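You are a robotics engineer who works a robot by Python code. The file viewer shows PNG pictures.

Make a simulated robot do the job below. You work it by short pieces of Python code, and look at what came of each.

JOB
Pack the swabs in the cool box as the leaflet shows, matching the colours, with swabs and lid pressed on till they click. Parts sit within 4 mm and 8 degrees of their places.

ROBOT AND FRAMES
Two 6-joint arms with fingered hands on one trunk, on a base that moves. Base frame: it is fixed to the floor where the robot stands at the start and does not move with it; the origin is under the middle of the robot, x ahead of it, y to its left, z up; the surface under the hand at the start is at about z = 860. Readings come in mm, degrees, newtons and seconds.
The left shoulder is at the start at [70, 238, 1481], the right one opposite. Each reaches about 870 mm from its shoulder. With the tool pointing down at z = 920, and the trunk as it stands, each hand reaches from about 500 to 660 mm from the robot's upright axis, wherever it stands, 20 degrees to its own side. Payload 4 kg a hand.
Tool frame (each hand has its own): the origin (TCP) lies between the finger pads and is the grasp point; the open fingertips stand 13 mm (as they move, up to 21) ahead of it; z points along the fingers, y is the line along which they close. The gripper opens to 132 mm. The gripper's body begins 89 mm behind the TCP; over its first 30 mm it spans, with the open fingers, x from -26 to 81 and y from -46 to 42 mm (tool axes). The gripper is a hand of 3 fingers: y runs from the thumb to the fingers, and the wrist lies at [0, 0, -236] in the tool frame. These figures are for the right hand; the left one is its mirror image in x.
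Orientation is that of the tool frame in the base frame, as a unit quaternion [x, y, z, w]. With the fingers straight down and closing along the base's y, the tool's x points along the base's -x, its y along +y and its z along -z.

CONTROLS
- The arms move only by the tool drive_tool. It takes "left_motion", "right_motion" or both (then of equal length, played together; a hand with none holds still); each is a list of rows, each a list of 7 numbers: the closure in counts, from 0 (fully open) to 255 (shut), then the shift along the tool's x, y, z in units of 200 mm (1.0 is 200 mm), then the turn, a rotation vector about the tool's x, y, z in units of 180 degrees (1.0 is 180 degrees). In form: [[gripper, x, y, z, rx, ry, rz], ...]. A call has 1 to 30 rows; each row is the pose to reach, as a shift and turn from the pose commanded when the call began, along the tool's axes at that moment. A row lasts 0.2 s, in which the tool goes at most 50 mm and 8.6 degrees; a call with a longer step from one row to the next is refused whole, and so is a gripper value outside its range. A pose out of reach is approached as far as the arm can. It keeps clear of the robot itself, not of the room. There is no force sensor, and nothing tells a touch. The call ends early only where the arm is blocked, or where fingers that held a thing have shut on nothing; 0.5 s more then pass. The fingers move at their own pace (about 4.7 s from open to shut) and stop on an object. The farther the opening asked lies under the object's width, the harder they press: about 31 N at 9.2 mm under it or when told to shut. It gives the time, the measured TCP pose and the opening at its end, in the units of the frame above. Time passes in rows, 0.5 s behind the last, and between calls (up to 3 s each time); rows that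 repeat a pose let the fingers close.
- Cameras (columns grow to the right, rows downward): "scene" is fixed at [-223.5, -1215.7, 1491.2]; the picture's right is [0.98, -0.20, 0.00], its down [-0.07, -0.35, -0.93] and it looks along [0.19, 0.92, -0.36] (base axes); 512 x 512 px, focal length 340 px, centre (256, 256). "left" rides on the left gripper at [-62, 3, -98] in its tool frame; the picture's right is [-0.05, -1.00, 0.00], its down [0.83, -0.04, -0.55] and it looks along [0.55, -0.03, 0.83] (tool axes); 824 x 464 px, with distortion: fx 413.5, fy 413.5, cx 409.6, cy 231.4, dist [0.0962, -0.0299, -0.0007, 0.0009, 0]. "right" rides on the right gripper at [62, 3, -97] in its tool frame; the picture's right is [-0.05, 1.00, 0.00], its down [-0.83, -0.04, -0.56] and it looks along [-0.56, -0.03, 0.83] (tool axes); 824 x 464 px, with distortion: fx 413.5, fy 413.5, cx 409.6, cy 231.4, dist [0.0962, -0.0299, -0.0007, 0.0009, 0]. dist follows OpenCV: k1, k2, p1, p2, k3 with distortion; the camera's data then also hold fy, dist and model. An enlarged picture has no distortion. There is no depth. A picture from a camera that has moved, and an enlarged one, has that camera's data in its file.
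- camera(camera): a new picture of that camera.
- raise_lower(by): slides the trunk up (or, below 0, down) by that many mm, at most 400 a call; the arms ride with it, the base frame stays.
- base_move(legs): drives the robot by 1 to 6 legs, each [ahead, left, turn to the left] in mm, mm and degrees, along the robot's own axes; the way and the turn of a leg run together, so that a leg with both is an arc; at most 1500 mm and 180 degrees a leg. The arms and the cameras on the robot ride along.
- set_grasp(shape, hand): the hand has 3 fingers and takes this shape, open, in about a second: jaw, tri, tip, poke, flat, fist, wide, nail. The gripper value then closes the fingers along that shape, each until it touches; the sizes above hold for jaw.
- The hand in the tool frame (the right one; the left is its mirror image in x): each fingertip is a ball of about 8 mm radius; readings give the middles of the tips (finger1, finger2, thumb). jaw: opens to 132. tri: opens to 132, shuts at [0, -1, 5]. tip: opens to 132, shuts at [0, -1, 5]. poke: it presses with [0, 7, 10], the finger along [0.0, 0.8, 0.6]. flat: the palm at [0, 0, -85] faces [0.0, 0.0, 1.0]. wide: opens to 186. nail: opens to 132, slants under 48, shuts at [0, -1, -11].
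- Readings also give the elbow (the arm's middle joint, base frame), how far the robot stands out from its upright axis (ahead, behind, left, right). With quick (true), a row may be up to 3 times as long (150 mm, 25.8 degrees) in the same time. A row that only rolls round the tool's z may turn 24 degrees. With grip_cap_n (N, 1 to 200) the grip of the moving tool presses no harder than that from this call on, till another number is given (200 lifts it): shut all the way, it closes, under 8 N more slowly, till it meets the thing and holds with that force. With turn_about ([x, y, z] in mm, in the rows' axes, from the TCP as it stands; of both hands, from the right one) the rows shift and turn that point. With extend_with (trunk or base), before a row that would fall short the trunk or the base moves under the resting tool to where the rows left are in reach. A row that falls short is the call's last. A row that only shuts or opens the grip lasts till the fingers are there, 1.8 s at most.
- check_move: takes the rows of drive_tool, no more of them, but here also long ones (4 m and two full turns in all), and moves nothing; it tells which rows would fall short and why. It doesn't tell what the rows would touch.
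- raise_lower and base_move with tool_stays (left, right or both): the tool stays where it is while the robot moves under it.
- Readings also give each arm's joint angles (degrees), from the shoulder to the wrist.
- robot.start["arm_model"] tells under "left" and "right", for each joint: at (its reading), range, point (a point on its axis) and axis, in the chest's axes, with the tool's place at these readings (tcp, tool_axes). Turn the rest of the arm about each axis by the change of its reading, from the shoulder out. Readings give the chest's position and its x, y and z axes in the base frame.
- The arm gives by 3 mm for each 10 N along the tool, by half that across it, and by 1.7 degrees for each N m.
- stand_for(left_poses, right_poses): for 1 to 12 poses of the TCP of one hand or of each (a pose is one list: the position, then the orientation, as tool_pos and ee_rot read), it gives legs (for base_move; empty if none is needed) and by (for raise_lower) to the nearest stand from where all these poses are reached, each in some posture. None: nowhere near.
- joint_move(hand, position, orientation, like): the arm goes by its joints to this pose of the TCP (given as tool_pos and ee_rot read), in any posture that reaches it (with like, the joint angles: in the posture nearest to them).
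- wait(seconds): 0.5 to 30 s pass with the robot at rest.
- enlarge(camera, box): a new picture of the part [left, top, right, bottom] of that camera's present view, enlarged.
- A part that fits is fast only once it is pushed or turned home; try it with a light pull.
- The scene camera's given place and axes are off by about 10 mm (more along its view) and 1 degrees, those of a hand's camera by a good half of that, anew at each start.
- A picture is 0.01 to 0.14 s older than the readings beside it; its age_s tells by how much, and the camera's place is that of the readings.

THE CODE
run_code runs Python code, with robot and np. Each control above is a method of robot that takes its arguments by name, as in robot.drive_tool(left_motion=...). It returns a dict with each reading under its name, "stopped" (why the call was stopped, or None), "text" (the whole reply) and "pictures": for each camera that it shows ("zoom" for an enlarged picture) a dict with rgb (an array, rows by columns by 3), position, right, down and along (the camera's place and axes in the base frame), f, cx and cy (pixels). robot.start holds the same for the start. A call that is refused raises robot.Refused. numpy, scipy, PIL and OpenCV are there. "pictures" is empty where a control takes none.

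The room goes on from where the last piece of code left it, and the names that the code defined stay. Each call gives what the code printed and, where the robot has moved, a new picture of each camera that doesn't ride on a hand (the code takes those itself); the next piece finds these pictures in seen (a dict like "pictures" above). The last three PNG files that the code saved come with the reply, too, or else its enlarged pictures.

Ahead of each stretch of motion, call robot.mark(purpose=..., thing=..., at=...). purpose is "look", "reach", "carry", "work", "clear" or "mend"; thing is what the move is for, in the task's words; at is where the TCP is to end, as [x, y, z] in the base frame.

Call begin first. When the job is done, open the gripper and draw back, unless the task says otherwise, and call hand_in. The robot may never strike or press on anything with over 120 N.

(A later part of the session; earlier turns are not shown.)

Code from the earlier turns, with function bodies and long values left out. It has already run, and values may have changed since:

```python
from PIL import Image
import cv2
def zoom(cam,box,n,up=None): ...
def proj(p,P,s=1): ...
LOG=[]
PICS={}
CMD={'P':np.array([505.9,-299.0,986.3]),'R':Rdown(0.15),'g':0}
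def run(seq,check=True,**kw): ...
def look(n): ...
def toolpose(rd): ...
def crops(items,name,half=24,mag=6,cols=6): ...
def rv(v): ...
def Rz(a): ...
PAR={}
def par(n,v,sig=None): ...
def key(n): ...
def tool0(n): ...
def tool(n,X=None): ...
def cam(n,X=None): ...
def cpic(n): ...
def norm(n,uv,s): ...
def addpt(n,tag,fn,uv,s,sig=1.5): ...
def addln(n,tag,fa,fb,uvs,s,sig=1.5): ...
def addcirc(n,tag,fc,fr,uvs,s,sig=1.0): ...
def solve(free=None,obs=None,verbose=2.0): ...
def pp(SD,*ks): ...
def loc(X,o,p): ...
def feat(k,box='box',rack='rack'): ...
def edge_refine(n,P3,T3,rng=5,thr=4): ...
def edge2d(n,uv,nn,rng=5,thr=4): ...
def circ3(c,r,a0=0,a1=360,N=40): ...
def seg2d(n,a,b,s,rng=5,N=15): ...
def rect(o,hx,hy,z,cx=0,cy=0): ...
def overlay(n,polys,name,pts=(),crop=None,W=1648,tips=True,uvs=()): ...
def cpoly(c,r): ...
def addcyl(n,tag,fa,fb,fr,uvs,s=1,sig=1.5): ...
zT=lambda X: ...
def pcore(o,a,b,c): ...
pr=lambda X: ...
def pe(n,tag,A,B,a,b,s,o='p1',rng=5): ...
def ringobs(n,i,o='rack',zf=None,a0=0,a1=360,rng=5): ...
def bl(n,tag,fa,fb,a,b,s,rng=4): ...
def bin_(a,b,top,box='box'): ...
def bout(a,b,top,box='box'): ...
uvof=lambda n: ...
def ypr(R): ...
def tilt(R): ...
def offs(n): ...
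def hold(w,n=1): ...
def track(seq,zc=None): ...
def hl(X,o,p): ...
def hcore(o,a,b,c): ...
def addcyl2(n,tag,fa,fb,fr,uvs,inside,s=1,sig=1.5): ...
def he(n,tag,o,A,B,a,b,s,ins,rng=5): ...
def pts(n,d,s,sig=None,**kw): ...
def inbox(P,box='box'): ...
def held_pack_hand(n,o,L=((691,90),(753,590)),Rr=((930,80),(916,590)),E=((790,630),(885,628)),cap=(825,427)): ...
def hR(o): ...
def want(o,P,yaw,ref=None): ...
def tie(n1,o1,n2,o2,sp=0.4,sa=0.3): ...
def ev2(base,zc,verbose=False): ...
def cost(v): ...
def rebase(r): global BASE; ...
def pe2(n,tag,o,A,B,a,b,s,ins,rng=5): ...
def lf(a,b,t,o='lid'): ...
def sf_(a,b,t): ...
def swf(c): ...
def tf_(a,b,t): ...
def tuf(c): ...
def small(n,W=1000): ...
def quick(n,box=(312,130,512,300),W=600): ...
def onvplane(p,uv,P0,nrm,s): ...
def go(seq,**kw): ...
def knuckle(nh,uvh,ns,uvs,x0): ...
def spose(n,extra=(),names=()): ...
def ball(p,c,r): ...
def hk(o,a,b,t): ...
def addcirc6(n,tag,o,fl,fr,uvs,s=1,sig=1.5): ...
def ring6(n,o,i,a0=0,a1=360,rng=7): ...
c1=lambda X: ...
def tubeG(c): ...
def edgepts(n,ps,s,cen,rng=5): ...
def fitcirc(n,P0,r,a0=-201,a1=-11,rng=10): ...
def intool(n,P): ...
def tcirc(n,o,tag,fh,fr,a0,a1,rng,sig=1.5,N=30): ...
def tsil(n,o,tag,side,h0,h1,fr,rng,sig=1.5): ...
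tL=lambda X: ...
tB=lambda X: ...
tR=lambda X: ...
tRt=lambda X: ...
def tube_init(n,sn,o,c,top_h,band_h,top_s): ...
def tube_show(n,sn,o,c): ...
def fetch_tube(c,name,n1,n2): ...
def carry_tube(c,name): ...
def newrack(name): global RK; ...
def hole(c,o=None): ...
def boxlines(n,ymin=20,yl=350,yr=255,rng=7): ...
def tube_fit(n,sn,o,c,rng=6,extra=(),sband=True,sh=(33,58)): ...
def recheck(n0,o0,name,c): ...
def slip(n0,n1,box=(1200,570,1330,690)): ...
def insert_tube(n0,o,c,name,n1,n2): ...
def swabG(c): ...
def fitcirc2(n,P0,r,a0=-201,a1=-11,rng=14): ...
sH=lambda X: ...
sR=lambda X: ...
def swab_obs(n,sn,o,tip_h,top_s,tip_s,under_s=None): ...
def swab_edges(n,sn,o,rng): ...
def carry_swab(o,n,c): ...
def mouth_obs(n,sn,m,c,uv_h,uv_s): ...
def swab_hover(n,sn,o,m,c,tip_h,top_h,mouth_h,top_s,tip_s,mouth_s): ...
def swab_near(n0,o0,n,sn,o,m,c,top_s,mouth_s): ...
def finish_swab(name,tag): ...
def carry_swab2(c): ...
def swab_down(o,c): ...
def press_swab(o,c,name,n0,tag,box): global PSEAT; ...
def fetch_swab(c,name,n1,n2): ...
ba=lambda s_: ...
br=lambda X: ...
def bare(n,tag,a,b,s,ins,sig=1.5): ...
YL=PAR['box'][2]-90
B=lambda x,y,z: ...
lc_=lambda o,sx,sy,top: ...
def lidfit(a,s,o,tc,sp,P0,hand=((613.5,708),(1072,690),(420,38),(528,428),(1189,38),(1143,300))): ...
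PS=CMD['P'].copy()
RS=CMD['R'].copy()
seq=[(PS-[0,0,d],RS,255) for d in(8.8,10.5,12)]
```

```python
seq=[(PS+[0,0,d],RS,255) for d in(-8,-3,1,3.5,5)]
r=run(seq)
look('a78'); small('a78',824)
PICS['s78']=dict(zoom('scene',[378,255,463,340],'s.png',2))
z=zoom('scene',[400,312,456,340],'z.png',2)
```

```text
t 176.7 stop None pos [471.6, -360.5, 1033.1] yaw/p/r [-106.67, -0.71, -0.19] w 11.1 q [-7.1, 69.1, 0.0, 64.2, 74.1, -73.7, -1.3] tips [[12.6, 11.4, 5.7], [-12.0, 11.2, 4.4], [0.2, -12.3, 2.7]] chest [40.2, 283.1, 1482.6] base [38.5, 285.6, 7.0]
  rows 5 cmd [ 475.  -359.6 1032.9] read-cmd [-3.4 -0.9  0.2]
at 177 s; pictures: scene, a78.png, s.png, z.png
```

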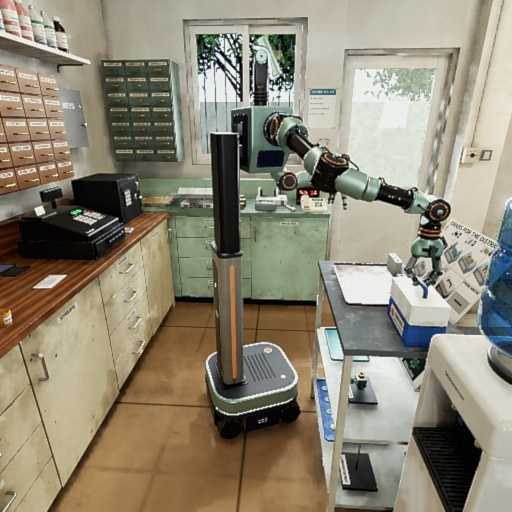

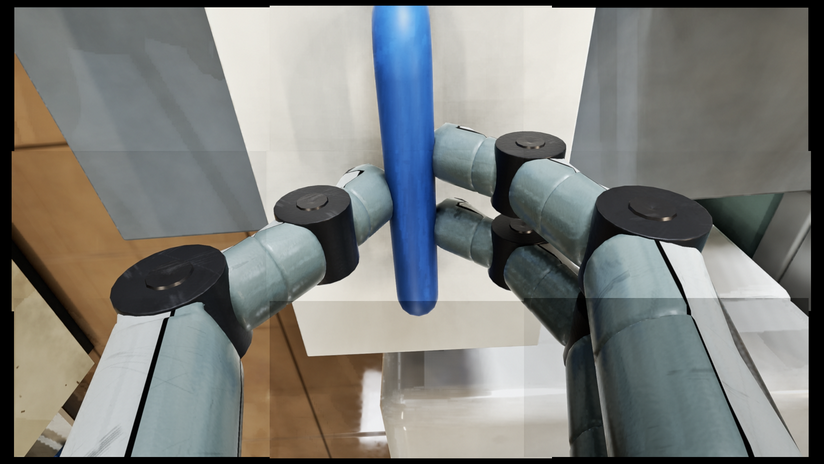

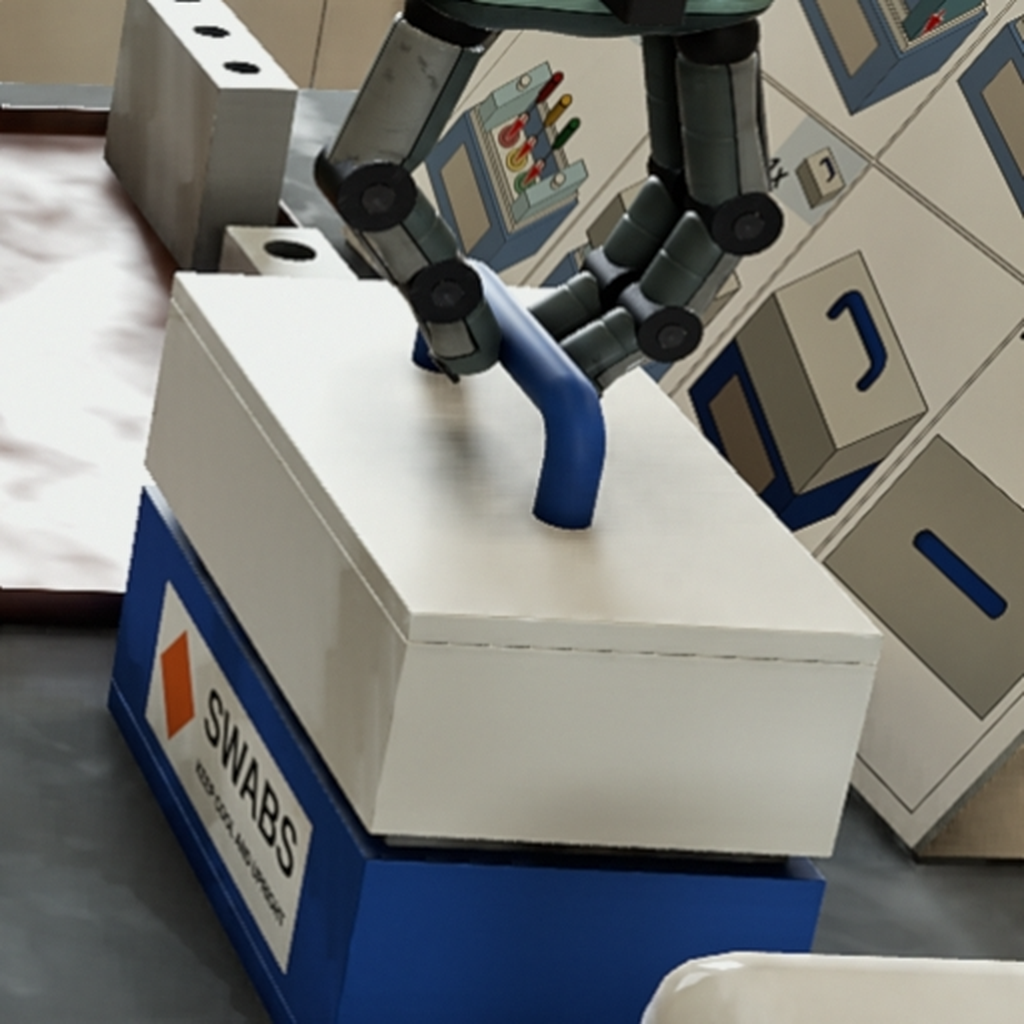

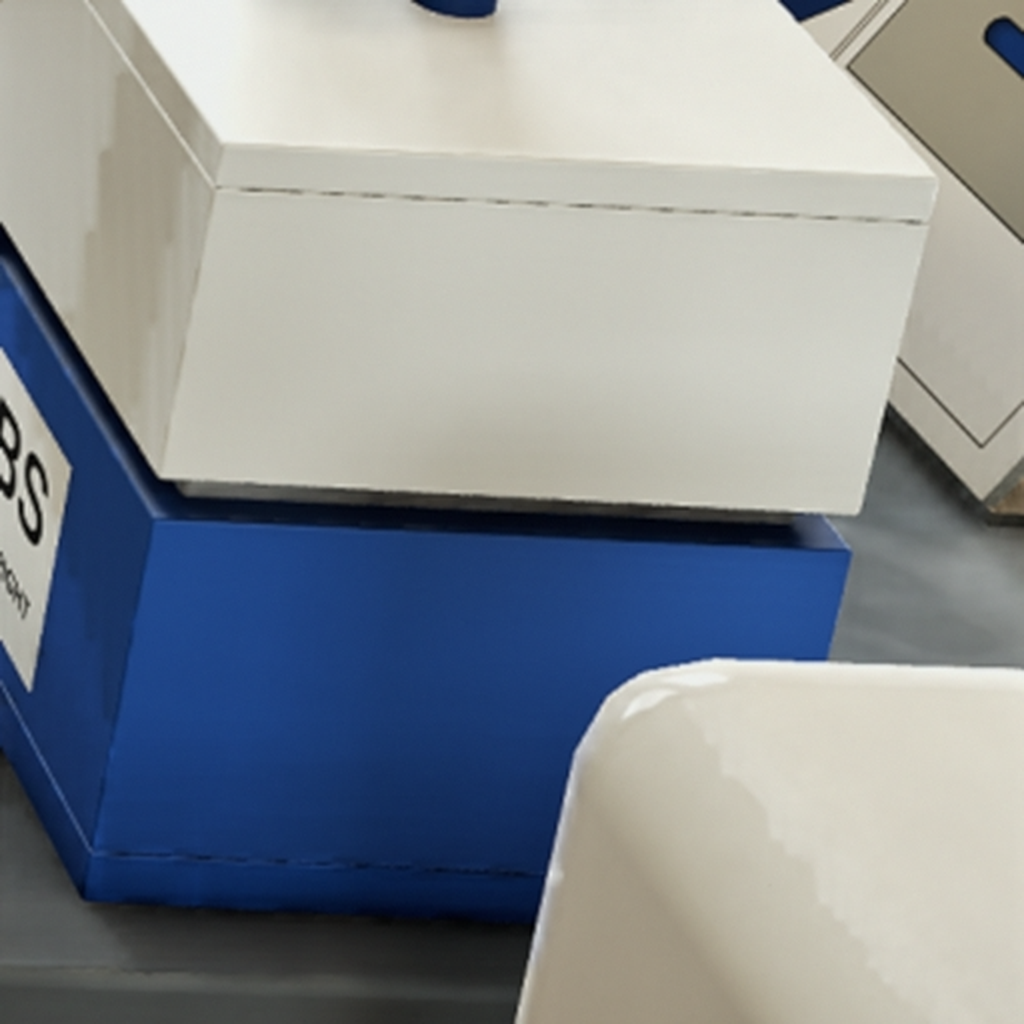

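```python
np.set_printoptions(precision=2,suppress=True)
def sh(n0,n1,box):
    x0,y0,x1,y1=[v//2 for v in box]
    def g(n):
        im=cv2.GaussianBlur(PICS[n]['rgb'].astype(np.float32),(0,0),1.0); gx=cv2.Sobel(im,cv2.CV_32F,1,0); gy=cv2.Sobel(im,cv2.CV_32F,0,1); return np.sqrt((gx**2+gy**2).sum(2))
    a=g(n0)[y0:y1,x0:x1]; b=g(n1)[y0-14:y1+14,x0-14:x1+14]
    m=cv2.matchTemplate(b,a,cv2.TM_CCOEFF_NORMED); j,i=np.unravel_index(m.argmax(),m.shape)
    f=lambda l,c,r_:0.5*(l-r_)/(l-2*c+r_)
    return np.array([i-14+f(*m[j,i-1:i+2]),j-14+f(*m[j-1:j+2,i])])*2
for n in['s76','s77','s78']:
    print(n,'label',sh('s75',n,(150,600,310,960)),'far-left',sh('s75',n,(160,278,200,330)),'near-left',sh('s75',n,(380,610,450,690)),'near-right',sh('s75',n,(850,640,890,690)),'handle',sh('s75',n,(520,470,615,560)))
for k in['w48','w49','m49','w50','m50','w57','m57','w58','m58','w64','m64','w65','m65']: print(k,PAR[k])
for r_ in LOG[-26:]:
    if 'cmd' in r_: print(r_.get('time'),r_['cmd'][0],np.array(r_['right_tool_pos'])-r_['cmd'][0],r_['chest position'])
print(LOG[-1]['text'])
```

```text
s76 label [ 0.09 -0.04] far-left [-0.03  0.02] near-left [0.11 0.09] near-right [-0.19  0.22] handle [0.06 0.35]
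s77 label [ 0.18 -0.05] far-left [0.01 0.32] near-left [ 0.77 -0.21] near-right [0.47 1.5 ] handle [0.67 1.64]
s78 label [ 0.29 -0.34] far-left [  0.32 -15.52] near-left [  2.46 -22.4 ] near-right [  9.95 -19.82] handle [  2.4  -18.78]
w48 [ 652.77   27.31 1022.8     1.5    -0.58   -0.  ]
w49 [ 481.32 -327.07 1035.6     0.37    0.29   -0.  ]
m49 [ 480.75 -325.36  957.2 ]
w50 [ 480.2  -326.19  969.27   -0.03    0.18    0.  ]
m50 [ 480.46 -325.98  957.24]
w57 [ 469.69 -362.39 1035.87    0.95    0.74    0.  ]
m57 [ 471.93 -359.65  957.18]
w58 [ 471.49 -360.42  969.21    0.18   -0.17   -0.  ]
m58 [ 471.56 -360.44  957.2 ]
w64 [ 460.96 -394.49 1037.39    0.25    0.2     0.  ]
m64 [ 462.03 -394.08  957.13]
w65 [ 461.12 -393.44  968.49   -0.21   -0.04   -0.  ]
m65 [ 461.85 -394.42  957.14]
None [672.37 100.59 956.86] [-1.57 -0.89  0.04] [40.8, 285.4, 1480.9]
None [ 469.7  -359.02 1054.91] [-1.8  -1.58  0.19] [39.2, 283.0, 1481.3]
None [ 471.7  -355.96  988.16] [-3.6  -2.54  0.44] [39.1, 282.9, 1481.3]
None [ 471.77 -355.98  970.65] [-2.77 -0.92  5.45] [40.2, 283.9, 1482.3]
None [ 471.77 -355.98  981.15] [-2.47 -0.92  1.65] [39.3, 283.3, 1480.3]
None [ 471.77 -355.98  974.15] [-2.37 -2.32  0.65] [39.4, 283.0, 1480.3]
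None [ 471.77 -355.98  974.15] [-3.17 -1.92  0.65] [39.6, 283.0, 1480.3]
None [661.84  65.12 985.36] [-1.54 -1.22  1.54] [42.1, 285.6, 1481.5]
None [663.    65.71 955.71] [-1.8  -2.71  1.29] [42.1, 285.7, 1481.5]
None [663.22  65.32 955.73] [-1.92 -2.32  1.27] [42.2, 285.6, 1481.5]
None [ 461.3  -391.21 1054.31] [-3.9  -2.79  1.19] [40.3, 283.2, 1480.9]
None [ 462.31 -390.72  986.04] [-4.21 -2.18 -0.34] [40.5, 283.3, 1480.9]
None [ 463.24 -391.7   969.19] [-3.94 -1.5   4.11] [38.8, 285.4, 1480.7]
None [ 463.24 -391.7   979.69] [-3.14 -0.7  -0.19] [39.8, 282.8, 1480.6]
None [ 463.24 -391.7   972.69] [-4.54 -0.6   2.71] [40.1, 284.6, 1480.4]
None [ 463.24 -391.7   972.69] [-4.04 -1.5   0.81] [39.7, 282.8, 1481.6]
None [515.97  12.96 987.6 ] [-2.57 -2.06  1.8 ] [40.3, 284.7, 1481.9]
None [515.65  14.04 956.34] [-1.95 -2.14  0.06] [40.3, 284.8, 1481.9]
None [516.13  15.03 957.41] [-2.43 -1.63 -0.71] [40.5, 284.6, 1481.9]
None [ 516.13   14.03 1002.41] [-2.33 -1.33  0.09] [40.5, 284.7, 1481.9]
None [ 474.35 -360.44 1071.  ] [-3.35 -1.46 -1.  ] [40.3, 282.2, 1480.9]
None [ 474.11 -359.7  1041.65] [-4.11 -1.9  -0.75] [40.4, 282.3, 1480.9]
None [ 475.02 -359.65 1027.89] [-4.82 -0.95  0.81] [39.8, 282.7, 1481.0]
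None [ 475.02 -359.65 1020.89] [-3.12 -1.15  7.91] [39.1, 285.1, 1480.8]
None [ 475.02 -359.65 1015.89] [-3.92 -2.15 10.41] [37.6, 286.9, 1482.0]
None [ 475.02 -359.65 1032.89] [-3.42 -0.85  0.21] [40.2, 283.1, 1482.6]
time_s: 176.7
left_tool_pos: [567.5, 507.0, 1089.0]
left_ee_rot: [-0.061, 0.998, 0.002, -0.001]
left_width: 131.8
left_shape: jaw
left_fingertips: [[-12.6, 74.0, 5.8], [12.1, 74.1, 5.1], [0.5, -75.4, 3.5]]
left_joint angles: [29.9, -11.9, 0.0, 84.0, -11.3, -114.0, 91.4]
left_elbow: [267.8, 487.5, 1222.1]
right_tool_pos: [471.6, -360.5, 1033.1]
right_ee_rot: [0.802, 0.597, 0.004, 0.005]
right_width: 11.1
right_shape: jaw
right_fingertips: [[12.6, 11.4, 5.7], [-12.0, 11.2, 4.4], [0.2, -12.3, 2.7]]
right_joint angles: [-7.1, 69.1, 0.0, 64.2, 74.1, -73.7, -1.3]
right_elbow: [184.5, -238.0, 1363.0]
right joints allow a turn about the tool's z of: [170.0, -170.0]
trunk travel left (down, up): [-927.0, 13.0]
robot x, y, heading: [38.5, 285.6, 7.0]
stands out: [642.0, 252.0, 300.0, 742.0]
chest position: [40.2, 283.1, 1482.6]
chest axes: [[0.9926, 0.1211, -0.0023], [-0.1211, 0.9926, 0.0019], [0.0025, -0.0016, 1.0]]
at 177 s; pictures: none, as the robot has not moved
```

```python
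Image.fromarray(np.hstack([PICS[k]['rgb'] for k in('sb51','sb52')]).astype(np.uint8)).resize((1600,800),Image.LANCZOS).save('o1.png')
Image.fromarray(PICS['sb68']['rgb'].astype(np.uint8)).resize((1024,1024),Image.LANCZOS).save('o2.png')
Image.fromarray(PICS['a67m']['rgb'].astype(np.uint8)).resize((1648,928),Image.LANCZOS).save('o3.png')
```

```text
at 177 s; pictures: o1.png, o2.png, o3.png
```

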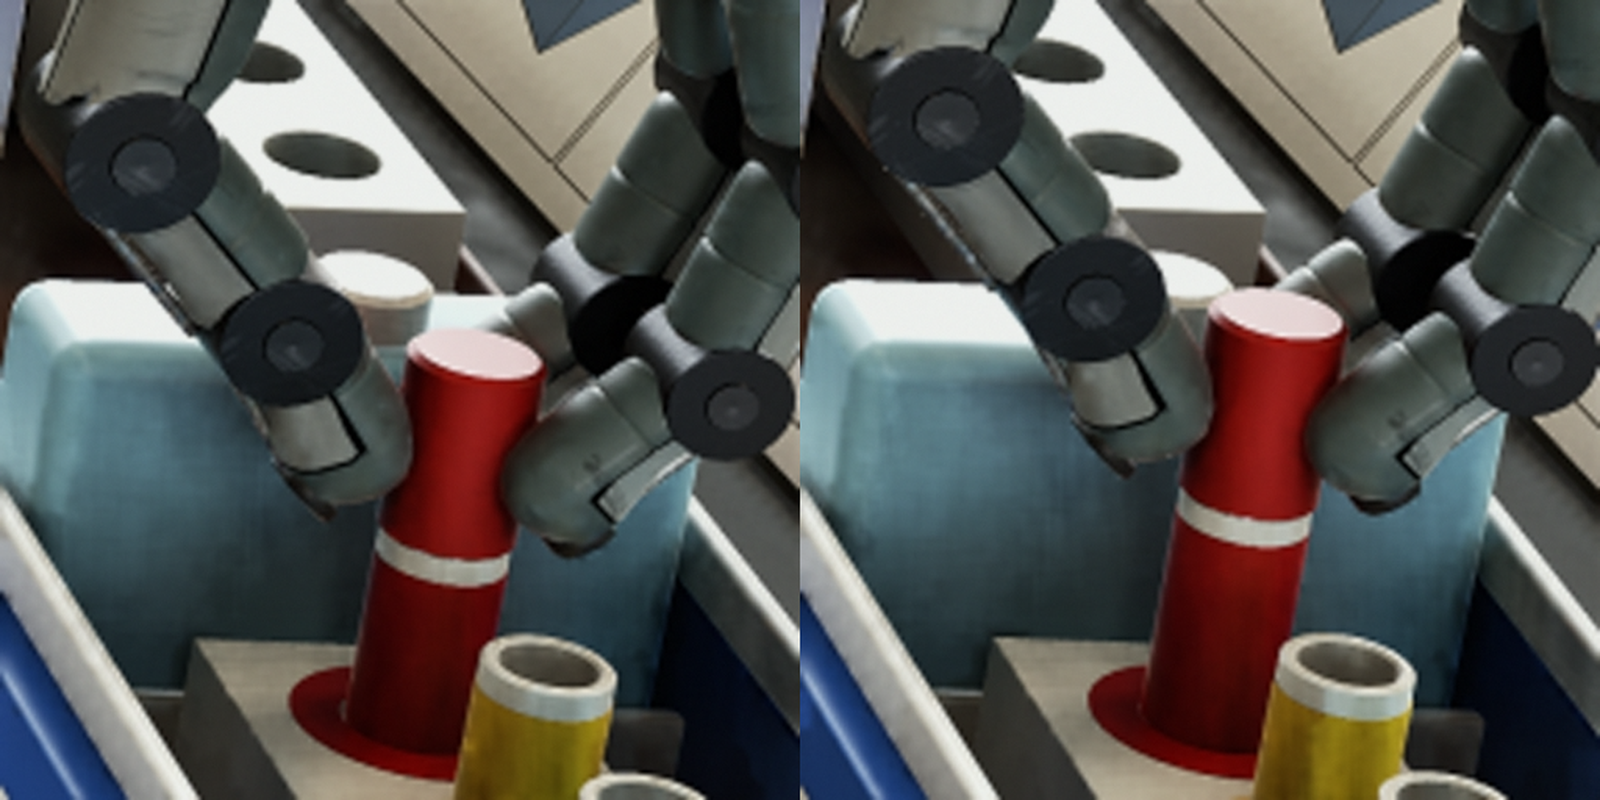

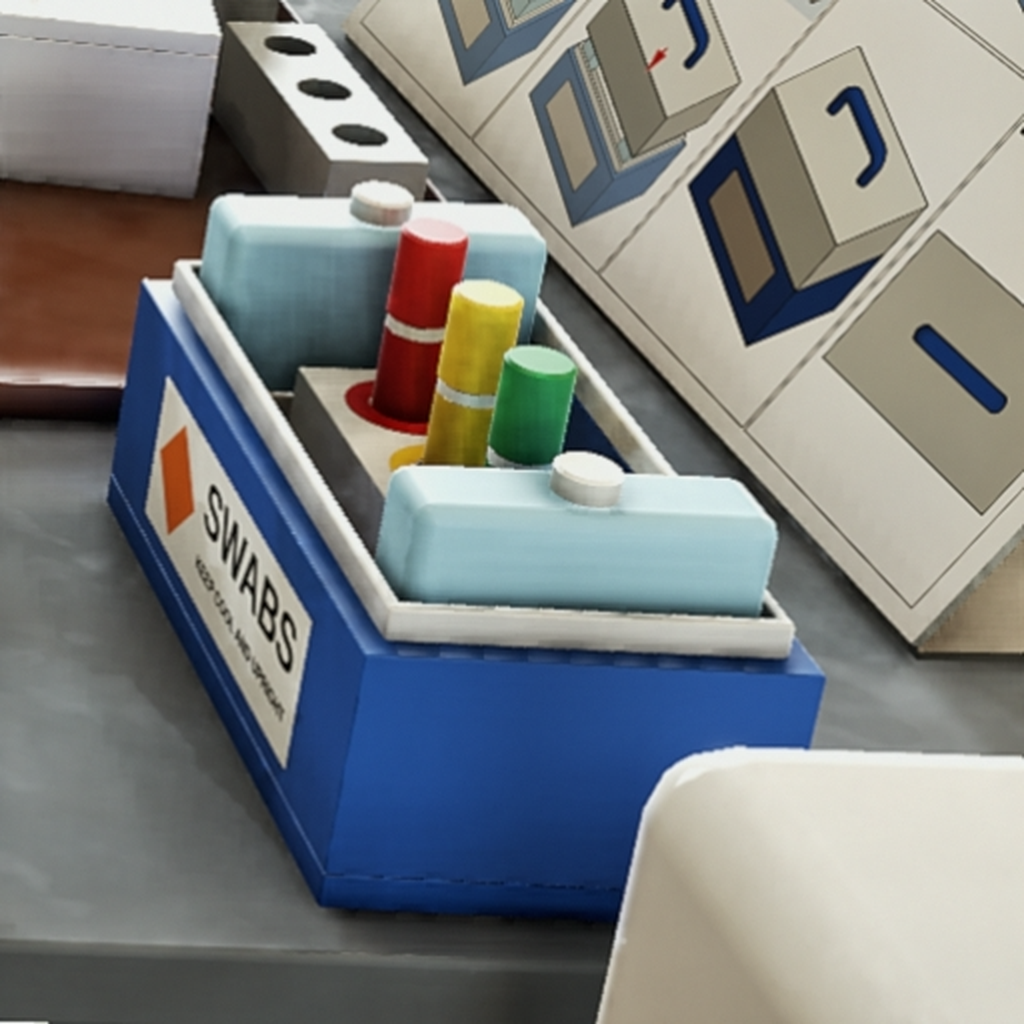

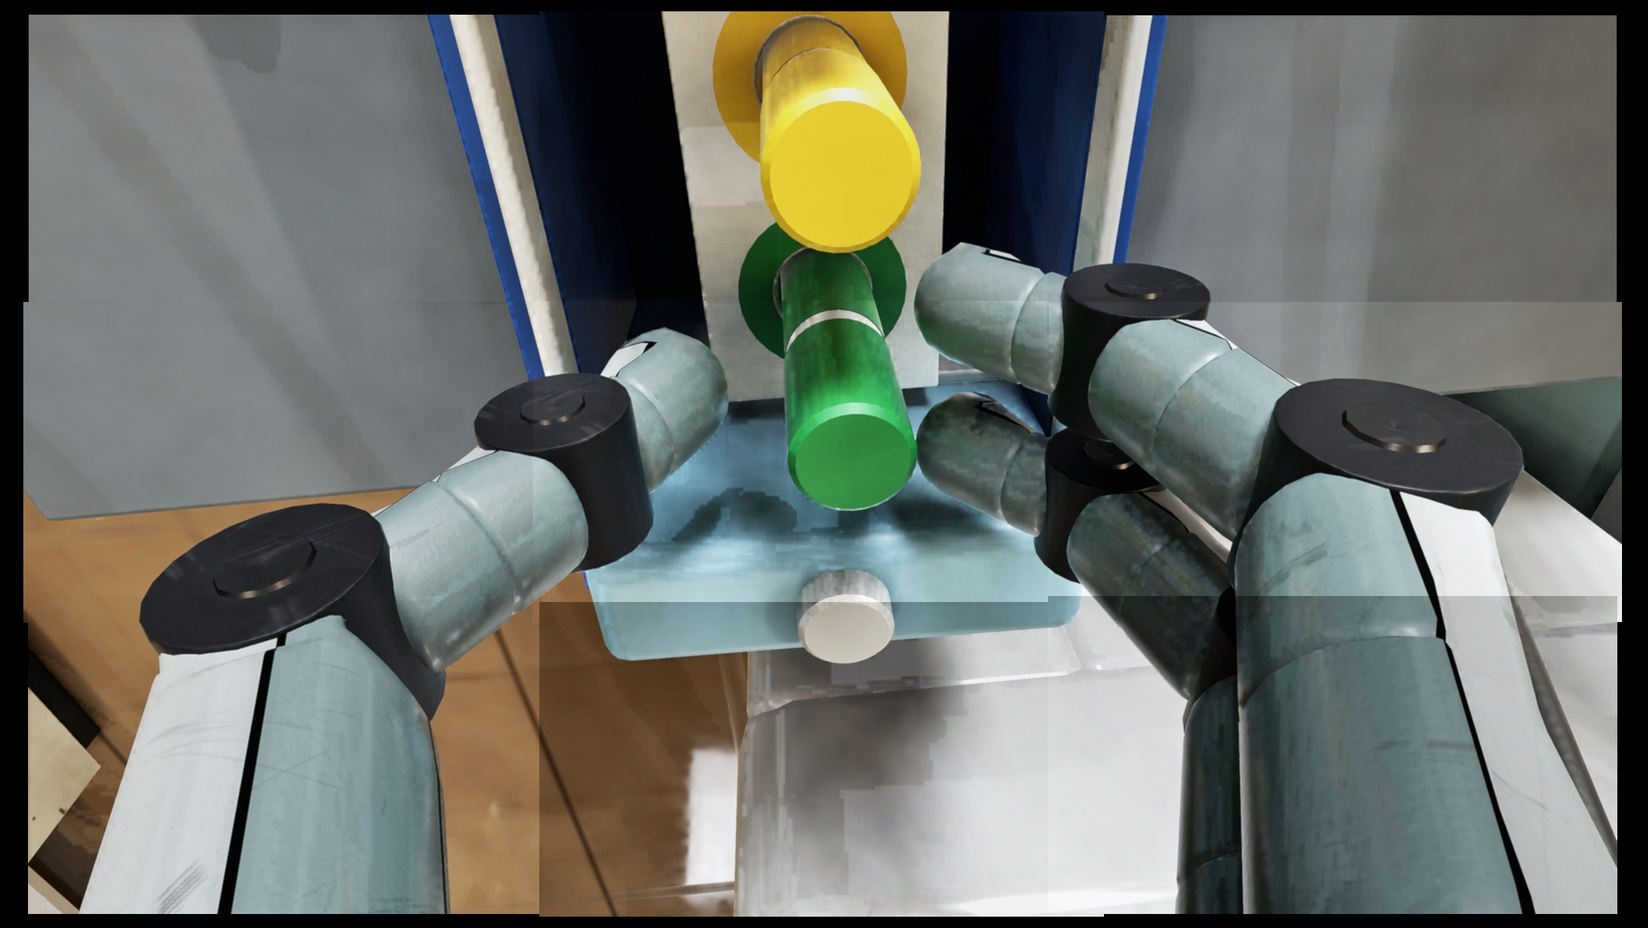

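```python
def eres(n,A,Bb,t0=.1,t1=.9,rng=4):
    A=np.array(A);Bb=np.array(Bb); a,b=A+(Bb-A)*t0,A+(Bb-A)*t1
    p=cpic(n); ua,ub=proj(p,a)[0],proj(p,b)[0]; u=seg2d(n,ua,ub,1,rng)
    d=(ub-ua)/np.linalg.norm(ub-ua); nn=np.array([-d[1],d[0]]); 
    if (abs(nn[0])>abs(nn[1]) and nn[0]<0) or (abs(nn[1])>=abs(nn[0]) and nn[1]<0): nn=-nn
    s=(u-ua)@d/np.linalg.norm(ub-ua); e=(u-ua)@nn; c=np.polyfit(s,e,1)
    sc=((a+b)/2-p['position'])@p['along']/p['f']
    return 'n',nn,'ends mm',np.array([c[1],c[0]+c[1]])*sc,'sd',round(np.std(e-np.polyval(c,s))*sc,2),len(u)
F=lambda k:feat(k)(PAR)
print('BOX')
for nm,a,b,t0,t1 in[('left vert','sh-+','bo-+',.1,.9),('mid vert','sh--','bo--',.1,.55),('right vert','sh+-','bo+-',.03,.24),('sh near','sh--','sh+-',.1,.9),('sh long','sh-+','sh--',.1,.9),('bo long','bo-+','bo--',.1,.7)]:
    print(nm,*eres('s73',F(a),F(b),t0,t1))
print('LID75')
Lc=lambda o,*k:lc_(o,*k)(PAR)
ED=[('left vert',(-1,-1,1),(-1,-1,0),.1,.9),('mid vert',(1,-1,1),(1,-1,0),.2,.9),('right vert',(1,1,1),(1,1,0),.6,.95),('bot near',(1,-1,0),(1,1,0),.1,.9),('bot long',(-1,-1,0),(1,-1,0),.1,.9),('top near',(1,-1,1),(1,1,1),.05,.35),('top long L',(-1,-1,1),(1,-1,1),.1,.9),('top long R',(-1,1,1),(1,1,1),.45,.95)]
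for n in('s75','s76','s77'):
    for nm,a,b,t0,t1 in ED: print(n,nm,*eres(n,Lc('L75',*a),Lc('L75',*b),t0,t1))
```

```text
BOX
left vert n [0.99 0.16] ends mm [ 0.15 -0.25] sd 0.16 15
mid vert n [0.98 0.18] ends mm [0.35 0.48] sd 0.18 15
right vert n [0.97 0.23] ends mm [0.01 0.19] sd 0.12 15
sh near n [-0.05  1.  ] ends mm [0.12 0.64] sd 0.14 15
sh long n [ 0.86 -0.51] ends mm [-0.35 -0.59] sd 0.12 15
bo long n [ 0.89 -0.46] ends mm [-0.27 -0.35] sd 0.09 15
LID75
s75 left vert n [0.99 0.15] ends mm [-0.04 -0.16] sd 0.15 13
s75 mid vert n [0.98 0.18] ends mm [0.11 0.12] sd 0.19 15
s75 right vert n [0.97 0.23] ends mm [0.42 0.47] sd 0.12 15
s75 bot near n [-0.04  1.  ] ends mm [0.24 0.33] sd 0.12 15
s75 bot long n [ 0.86 -0.51] ends mm [-0.13 -0.23] sd 0.09 15
s75 top near n [-0.04  1.  ] ends mm [-0.25  0.03] sd 0.34 15
s75 top long L n [ 0.83 -0.56] ends mm [-0.   -0.03] sd 0.11 15
s75 top long R n [ 0.75 -0.66] ends mm [0.56 0.23] sd 0.18 15
s76 left vert n [0.99 0.15] ends mm [-0.1  -0.11] sd 0.18 14
s76 mid vert n [0.98 0.18] ends mm [0.27 0.09] sd 0.16 15
s76 right vert n [0.97 0.23] ends mm [0.47 0.43] sd 0.11 15
s76 bot near n [-0.04  1.  ] ends mm [0.23 0.47] sd 0.12 15
s76 bot long n [ 0.86 -0.51] ends mm [-0.31 -0.25] sd 0.13 15
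s76 top near n [-0.04  1.  ] ends mm [-0.22  0.03] sd 0.3 15
s76 top long L n [ 0.83 -0.56] ends mm [-0.03 -0.02] sd 0.1 15
s76 top long R n [ 0.75 -0.66] ends mm [0.52 0.14] sd 0.2 15
s77 left vert n [0.99 0.15] ends mm [ 0.09 -0.12] sd 0.16 14
s77 mid vert n [0.98 0.18] ends mm [0.39 0.15] sd 0.12 15
s77 right vert n [0.97 0.23] ends mm [0.54 0.47] sd 0.14 15
s77 bot near n [-0.04  1.  ] ends mm [0.25 0.71] sd 0.13 15
s77 bot long n [ 0.86 -0.51] ends mm [-0.51 -0.2 ] sd 0.18 15
s77 top near n [-0.04  1.  ] ends mm [-0.12  0.1 ] sd 0.28 15
s77 top long L n [ 0.83 -0.56] ends mm [0.06 0.1 ] sd 0.11 15
s77 top long R n [ 0.75 -0.66] ends mm [0.37 0.06] sd 0.25 15
at 177 s; pictures: none, as the robot has not moved
```

```python
robot.mark(purpose='mend',thing='lid',at=[float(v) for v in B(0,0,1049)])
r=run([(PS+[0,0,d],RS,255) for d in(9,16,21)])
look('a79'); 
PICS['s79']=dict(zoom('scene',[378,255,463,340],'s.png',2))
```

```text
t 177.8 stop None pos [471.5, -362.5, 1050.1] yaw/p/r [-106.67, -0.71, -0.19] w 11.1 q [-9.6, 72.4, 0.0, 66.0, 77.7, -73.3, -0.1] tips [[12.6, 11.4, 5.7], [-12.0, 11.2, 4.4], [0.2, -12.3, 2.7]] chest [40.2, 283.1, 1482.6] base [38.5, 285.6, 7.0]
  rows 3 cmd [ 475.02 -359.65 1048.89] read-cmd [-3.52 -2.85  1.21]
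at 178 s; pictures: scene, a79.png, s.png
```

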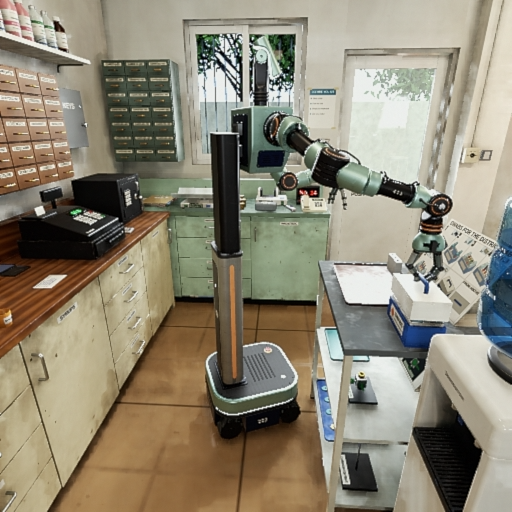

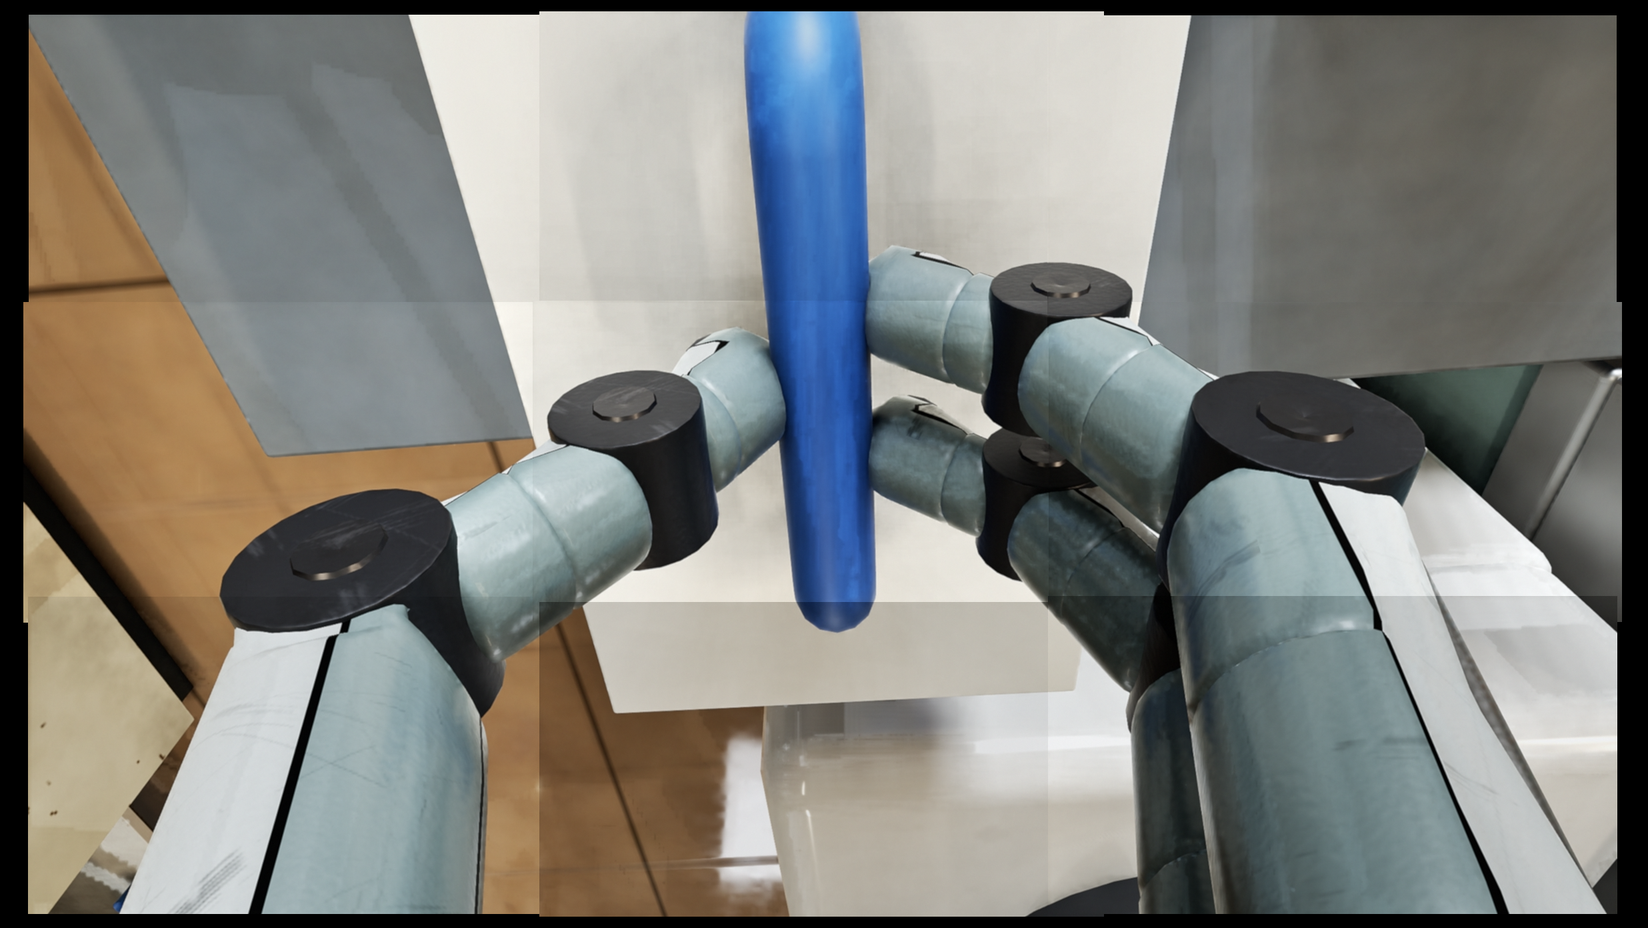

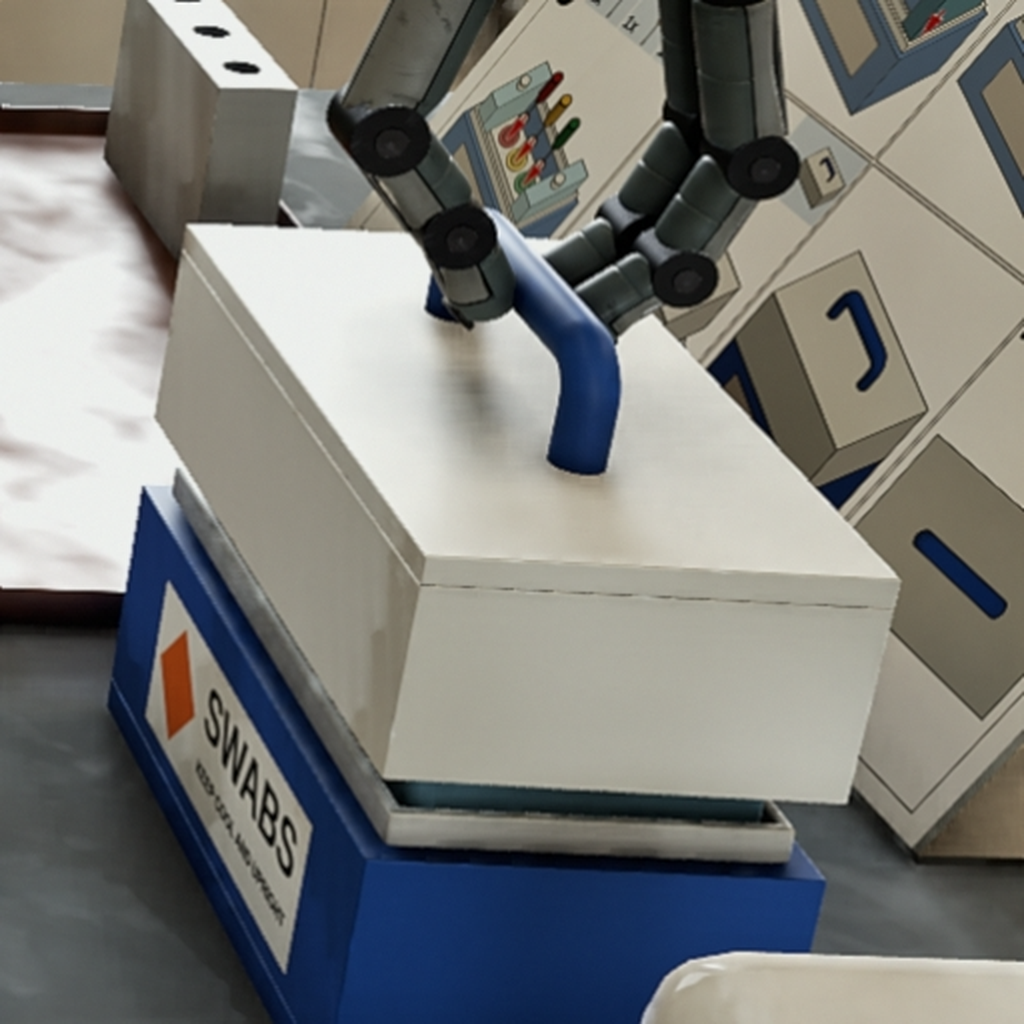

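```python
H9=((615,713),(1074,689),(416,38),(528,428),(1186,38),(1141,300))
lidfit('a79','s79','L79',(269,456),[(187,224.5),(426,556),(900,579),(155,417),(385,779),(848,803)],B(0,0,955),hand=H9)
lidfit('a78','s78','L78',(247,479),[(175,272),(412,612),(882,634),(145,465),(369,833),(832,856)],B(0,0,940),hand=H9)
```

```text
rms 0.58
L79 [471.1, -362.27, 956.08, -0.14, 0.39, -106.14] +- [0.35, 0.44, 0.36, 0.13, 0.21, 0.1]
pose_a79 [-0.07, -0.3, -1.19, -0.02, 0.03, -0.03] +- [0.32, 0.39, 0.4, 0.08, 0.07, 0.07]
in box [  0.38  -0.66 956.08] dyaw -0.05 tilt(box axes) [-0.24, 0.34, 0.0] offs (array([-3.94, -2.04, -0.15]), array([-0.1 ,  0.13, -0.4 ])) in tool [-0.63 -0.89 92.66]
[-53.98  98.91 955.97]
[ 54.92  98.81 955.33]
[ -54.16 -100.12  956.82]
[  54.75 -100.22  956.18]
rms 0.46
L78 [471.0, -361.1, 940.15, -0.2, 0.36, -106.13] +- [0.35, 0.42, 0.32, 0.13, 0.21, 0.1]
pose_a78 [-0.42, -0.09, -0.63, -0.02, 0.02, -0.02] +- [0.32, 0.38, 0.35, 0.08, 0.07, 0.07]
in box [ -0.03   0.44 940.15] dyaw -0.04 tilt(box axes) [-0.29, 0.29, 0.0] offs (array([-4.26, -1.05, -0.16]), array([-0.17,  0.06, -0.35])) in tool [-0.32 -0.87 92.58]
[-54.41  99.99 939.93]
[ 54.49  99.91 939.38]
[-54.56 -99.03 940.93]
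[ 54.35 -99.11 940.38]
at 178 s; pictures: none, as the robot has not moved
```

```python
ref=(PS+[0,0,5],RS)
PS2,RS2=want('L78',B(0.15,0,935.1),YL,ref); print(PS2-PS)
seq=[(PS2+[0,0,d],RS2,255) for d in(17,12,8,4,0)]
r=run(seq[:0]+seq+[(PS2-[0,0,d],RS2,255) for d in(4,8,11.5,14.5,17)])
look('a80'); small('a80',824)
PICS['s80']=dict(zoom('scene',[378,255,463,340],'s.png',2))
z=zoom('scene',[400,312,456,340],'z.png',2)
for nm,a,b,t0,t1 in ED: print(nm,*eres('s80',Lc('L75',*a),Lc('L75',*b),t0,t1,rng=6))
```

```text
[-0.53 -0.79 -0.03]
t 180.3 stop None pos [472.3, -365.0, 1007.9] yaw/p/r [-106.83, -1.06, 0.5] w 6.5 q [-3.4, 64.7, 0.0, 59.9, 70.1, -73.6, -4.5] tips [[11.4, 2.8, 0.9], [-12.2, 3.0, 0.7], [0.0, -1.1, -1.3]] chest [41.3, 280.3, 1480.0] base [38.6, 285.5, 7.0]
  rows 10 cmd [ 474.49 -360.44 1010.86] read-cmd [-2.19 -4.56 -2.96]
left vert n [0.99 0.15] ends mm [1.78 0.63] sd 1.48 7
mid vert n [0.98 0.18] ends mm [-34.14   1.84] sd 0.0 2
Traceback (most recent call last):
  File "code113", line 8, in <module>
    for nm,a,b,t0,t1 in ED: print(nm,*eres('s80',Lc('L75',*a),Lc('L75',*b),t0,t1,rng=6))
                                      ~~~~^^^^^^^^^^^^^^^^^^^^^^^^^^^^^^^^^^^^^^^^^^^^^
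  File "code110", line 7, in eres
    s=(u-ua)@d/np.linalg.norm(ub-ua); e=(u-ua)@nn; c=np.polyfit(s,e,1)
                                                     ~~~~~~~~~~^^^^^^^
TypeError: expected non-empty vector for x
at 180 s; pictures: scene, a80.png, s.png, z.png
```

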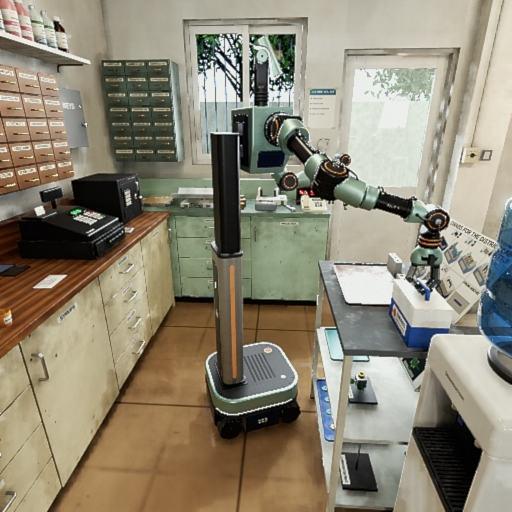

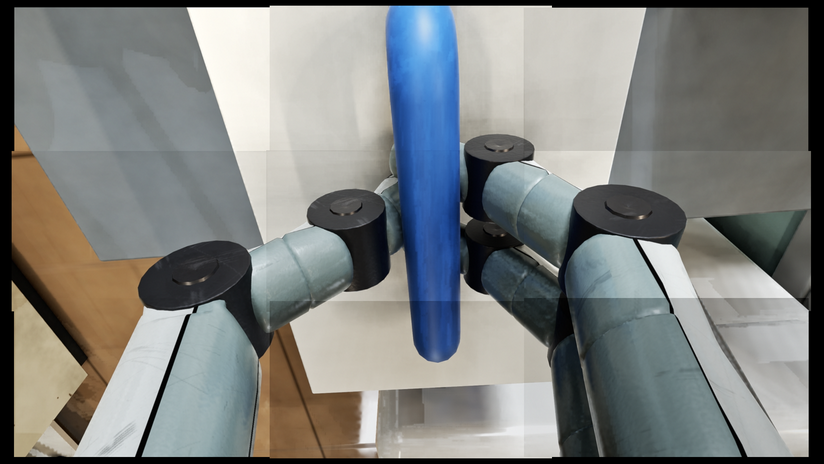

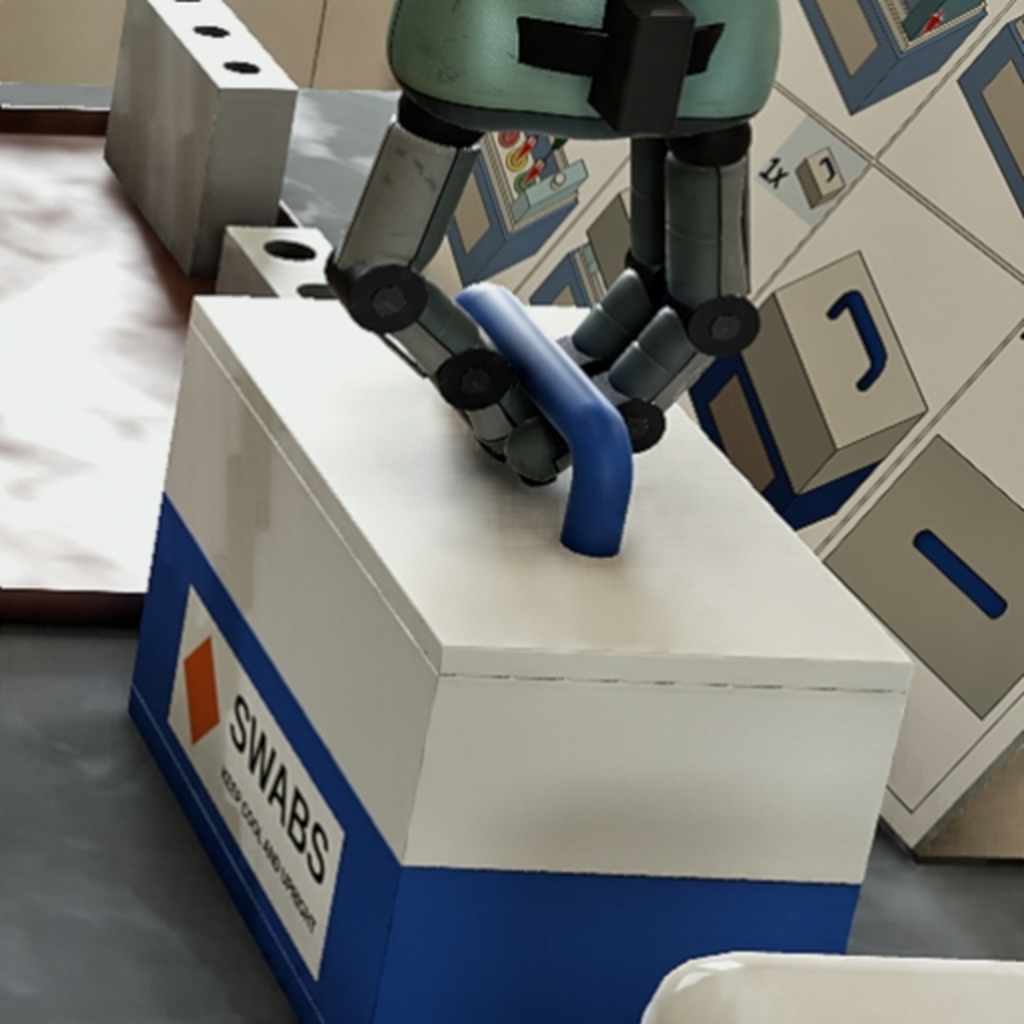

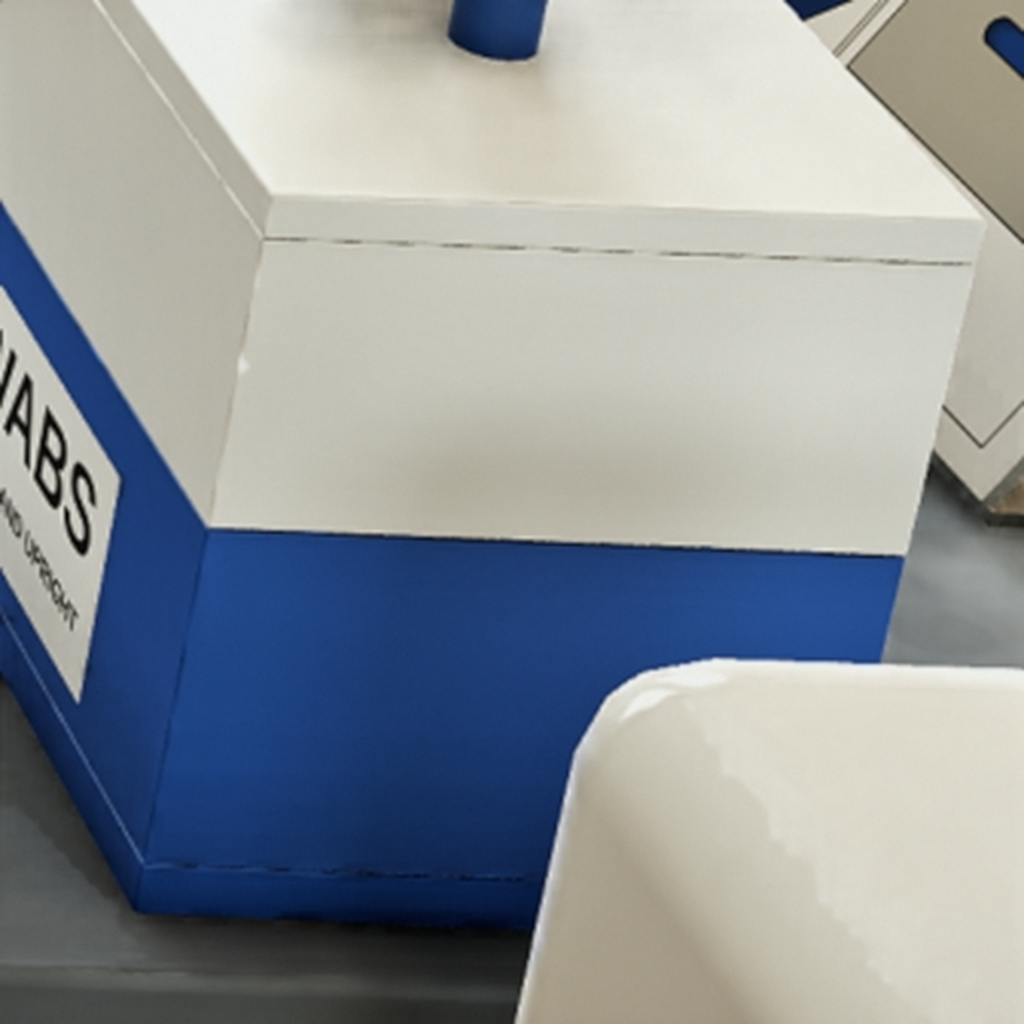

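```python
par('B80',np.r_[PAR['box'][:2]+[6,-6],zT(PAR),0,0,PAR['box'][2]])
bc=lambda o,sx,sy,top:(lambda X: hl(X,o,[sx*X['bd'][0],sy*X['bd'][1],X['bd'][2]*top]))
PICS['s80b']=dict(zoom('scene',[378,272,463,357],'s.png',2))
lidfit('a80','s80','L80',(205,521),[(193,296),(443,647),(912,661),(163,492),(401,866),(861,884)],B(6,-3,934),hand=((626,787),(1100,763),(382,38),(520,462),(1290,38),(1222,350)))
print(LOG[-1]['text'])
```

```text
rms 2.62
  big ('a80m', 'l++') 18.4
  big ('s80', 'l-1-10') 3.2
L80 [476.48, -365.56, 934.38, 0.08, -0.37, -105.57] +- [0.39, 0.44, 0.34, 0.14, 0.2, 0.11]
pose_a80 [-1.14, 0.65, -0.28, -0.03, 0.07, -0.03] +- [0.39, 0.46, 0.36, 0.08, 0.08, 0.07]
in box [  6.46  -2.33 934.38] dyaw 0.52 tilt(box axes) [0.18, -0.34, 0.0] offs (array([-3.48, -3.54, -3.5 ]), array([ 0.34,  0.13, -0.55])) in tool [-0.9   4.64 73.05]
[-48.88  96.69 934.37]
[ 60.02  97.67 935.01]
[ -47.09 -102.33  933.75]
[  61.81 -101.35  934.4 ]
time_s: 180.3
left_tool_pos: [570.8, 505.0, 1087.7]
left_ee_rot: [-0.06, 0.998, 0.001, -0.001]
left_width: 131.8
left_shape: jaw
left_fingertips: [[-12.6, 74.0, 5.8], [12.1, 74.1, 5.1], [0.5, -75.4, 3.5]]
left_joint angles: [30.0, -12.0, 0.0, 83.8, -11.4, -113.9, 91.4]
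left_elbow: [265.6, 487.3, 1223.2]
right_tool_pos: [472.3, -365.0, 1007.9]
right_ee_rot: [0.803, 0.596, 0.01, 0.002]
right_width: 6.5
right_shape: jaw
right_fingertips: [[11.4, 2.8, 0.9], [-12.2, 3.0, 0.7], [0.0, -1.1, -1.3]]
right_joint angles: [-3.4, 64.7, 0.0, 59.9, 70.1, -73.6, -4.5]
right_elbow: [189.2, -225.8, 1341.8]
right joints allow a turn about the tool's z of: [170.0, -160.0]
trunk travel left (down, up): [-927.0, 13.0]
robot x, y, heading: [38.6, 285.5, 7.0]
stands out: [644.0, 252.0, 297.0, 749.0]
chest position: [41.3, 280.3, 1480.0]
chest axes: [[0.9926, 0.121, -0.0034], [-0.121, 0.9926, 0.0042], [0.0039, -0.0037, 1.0]]
at 180 s; pictures: s.png
```

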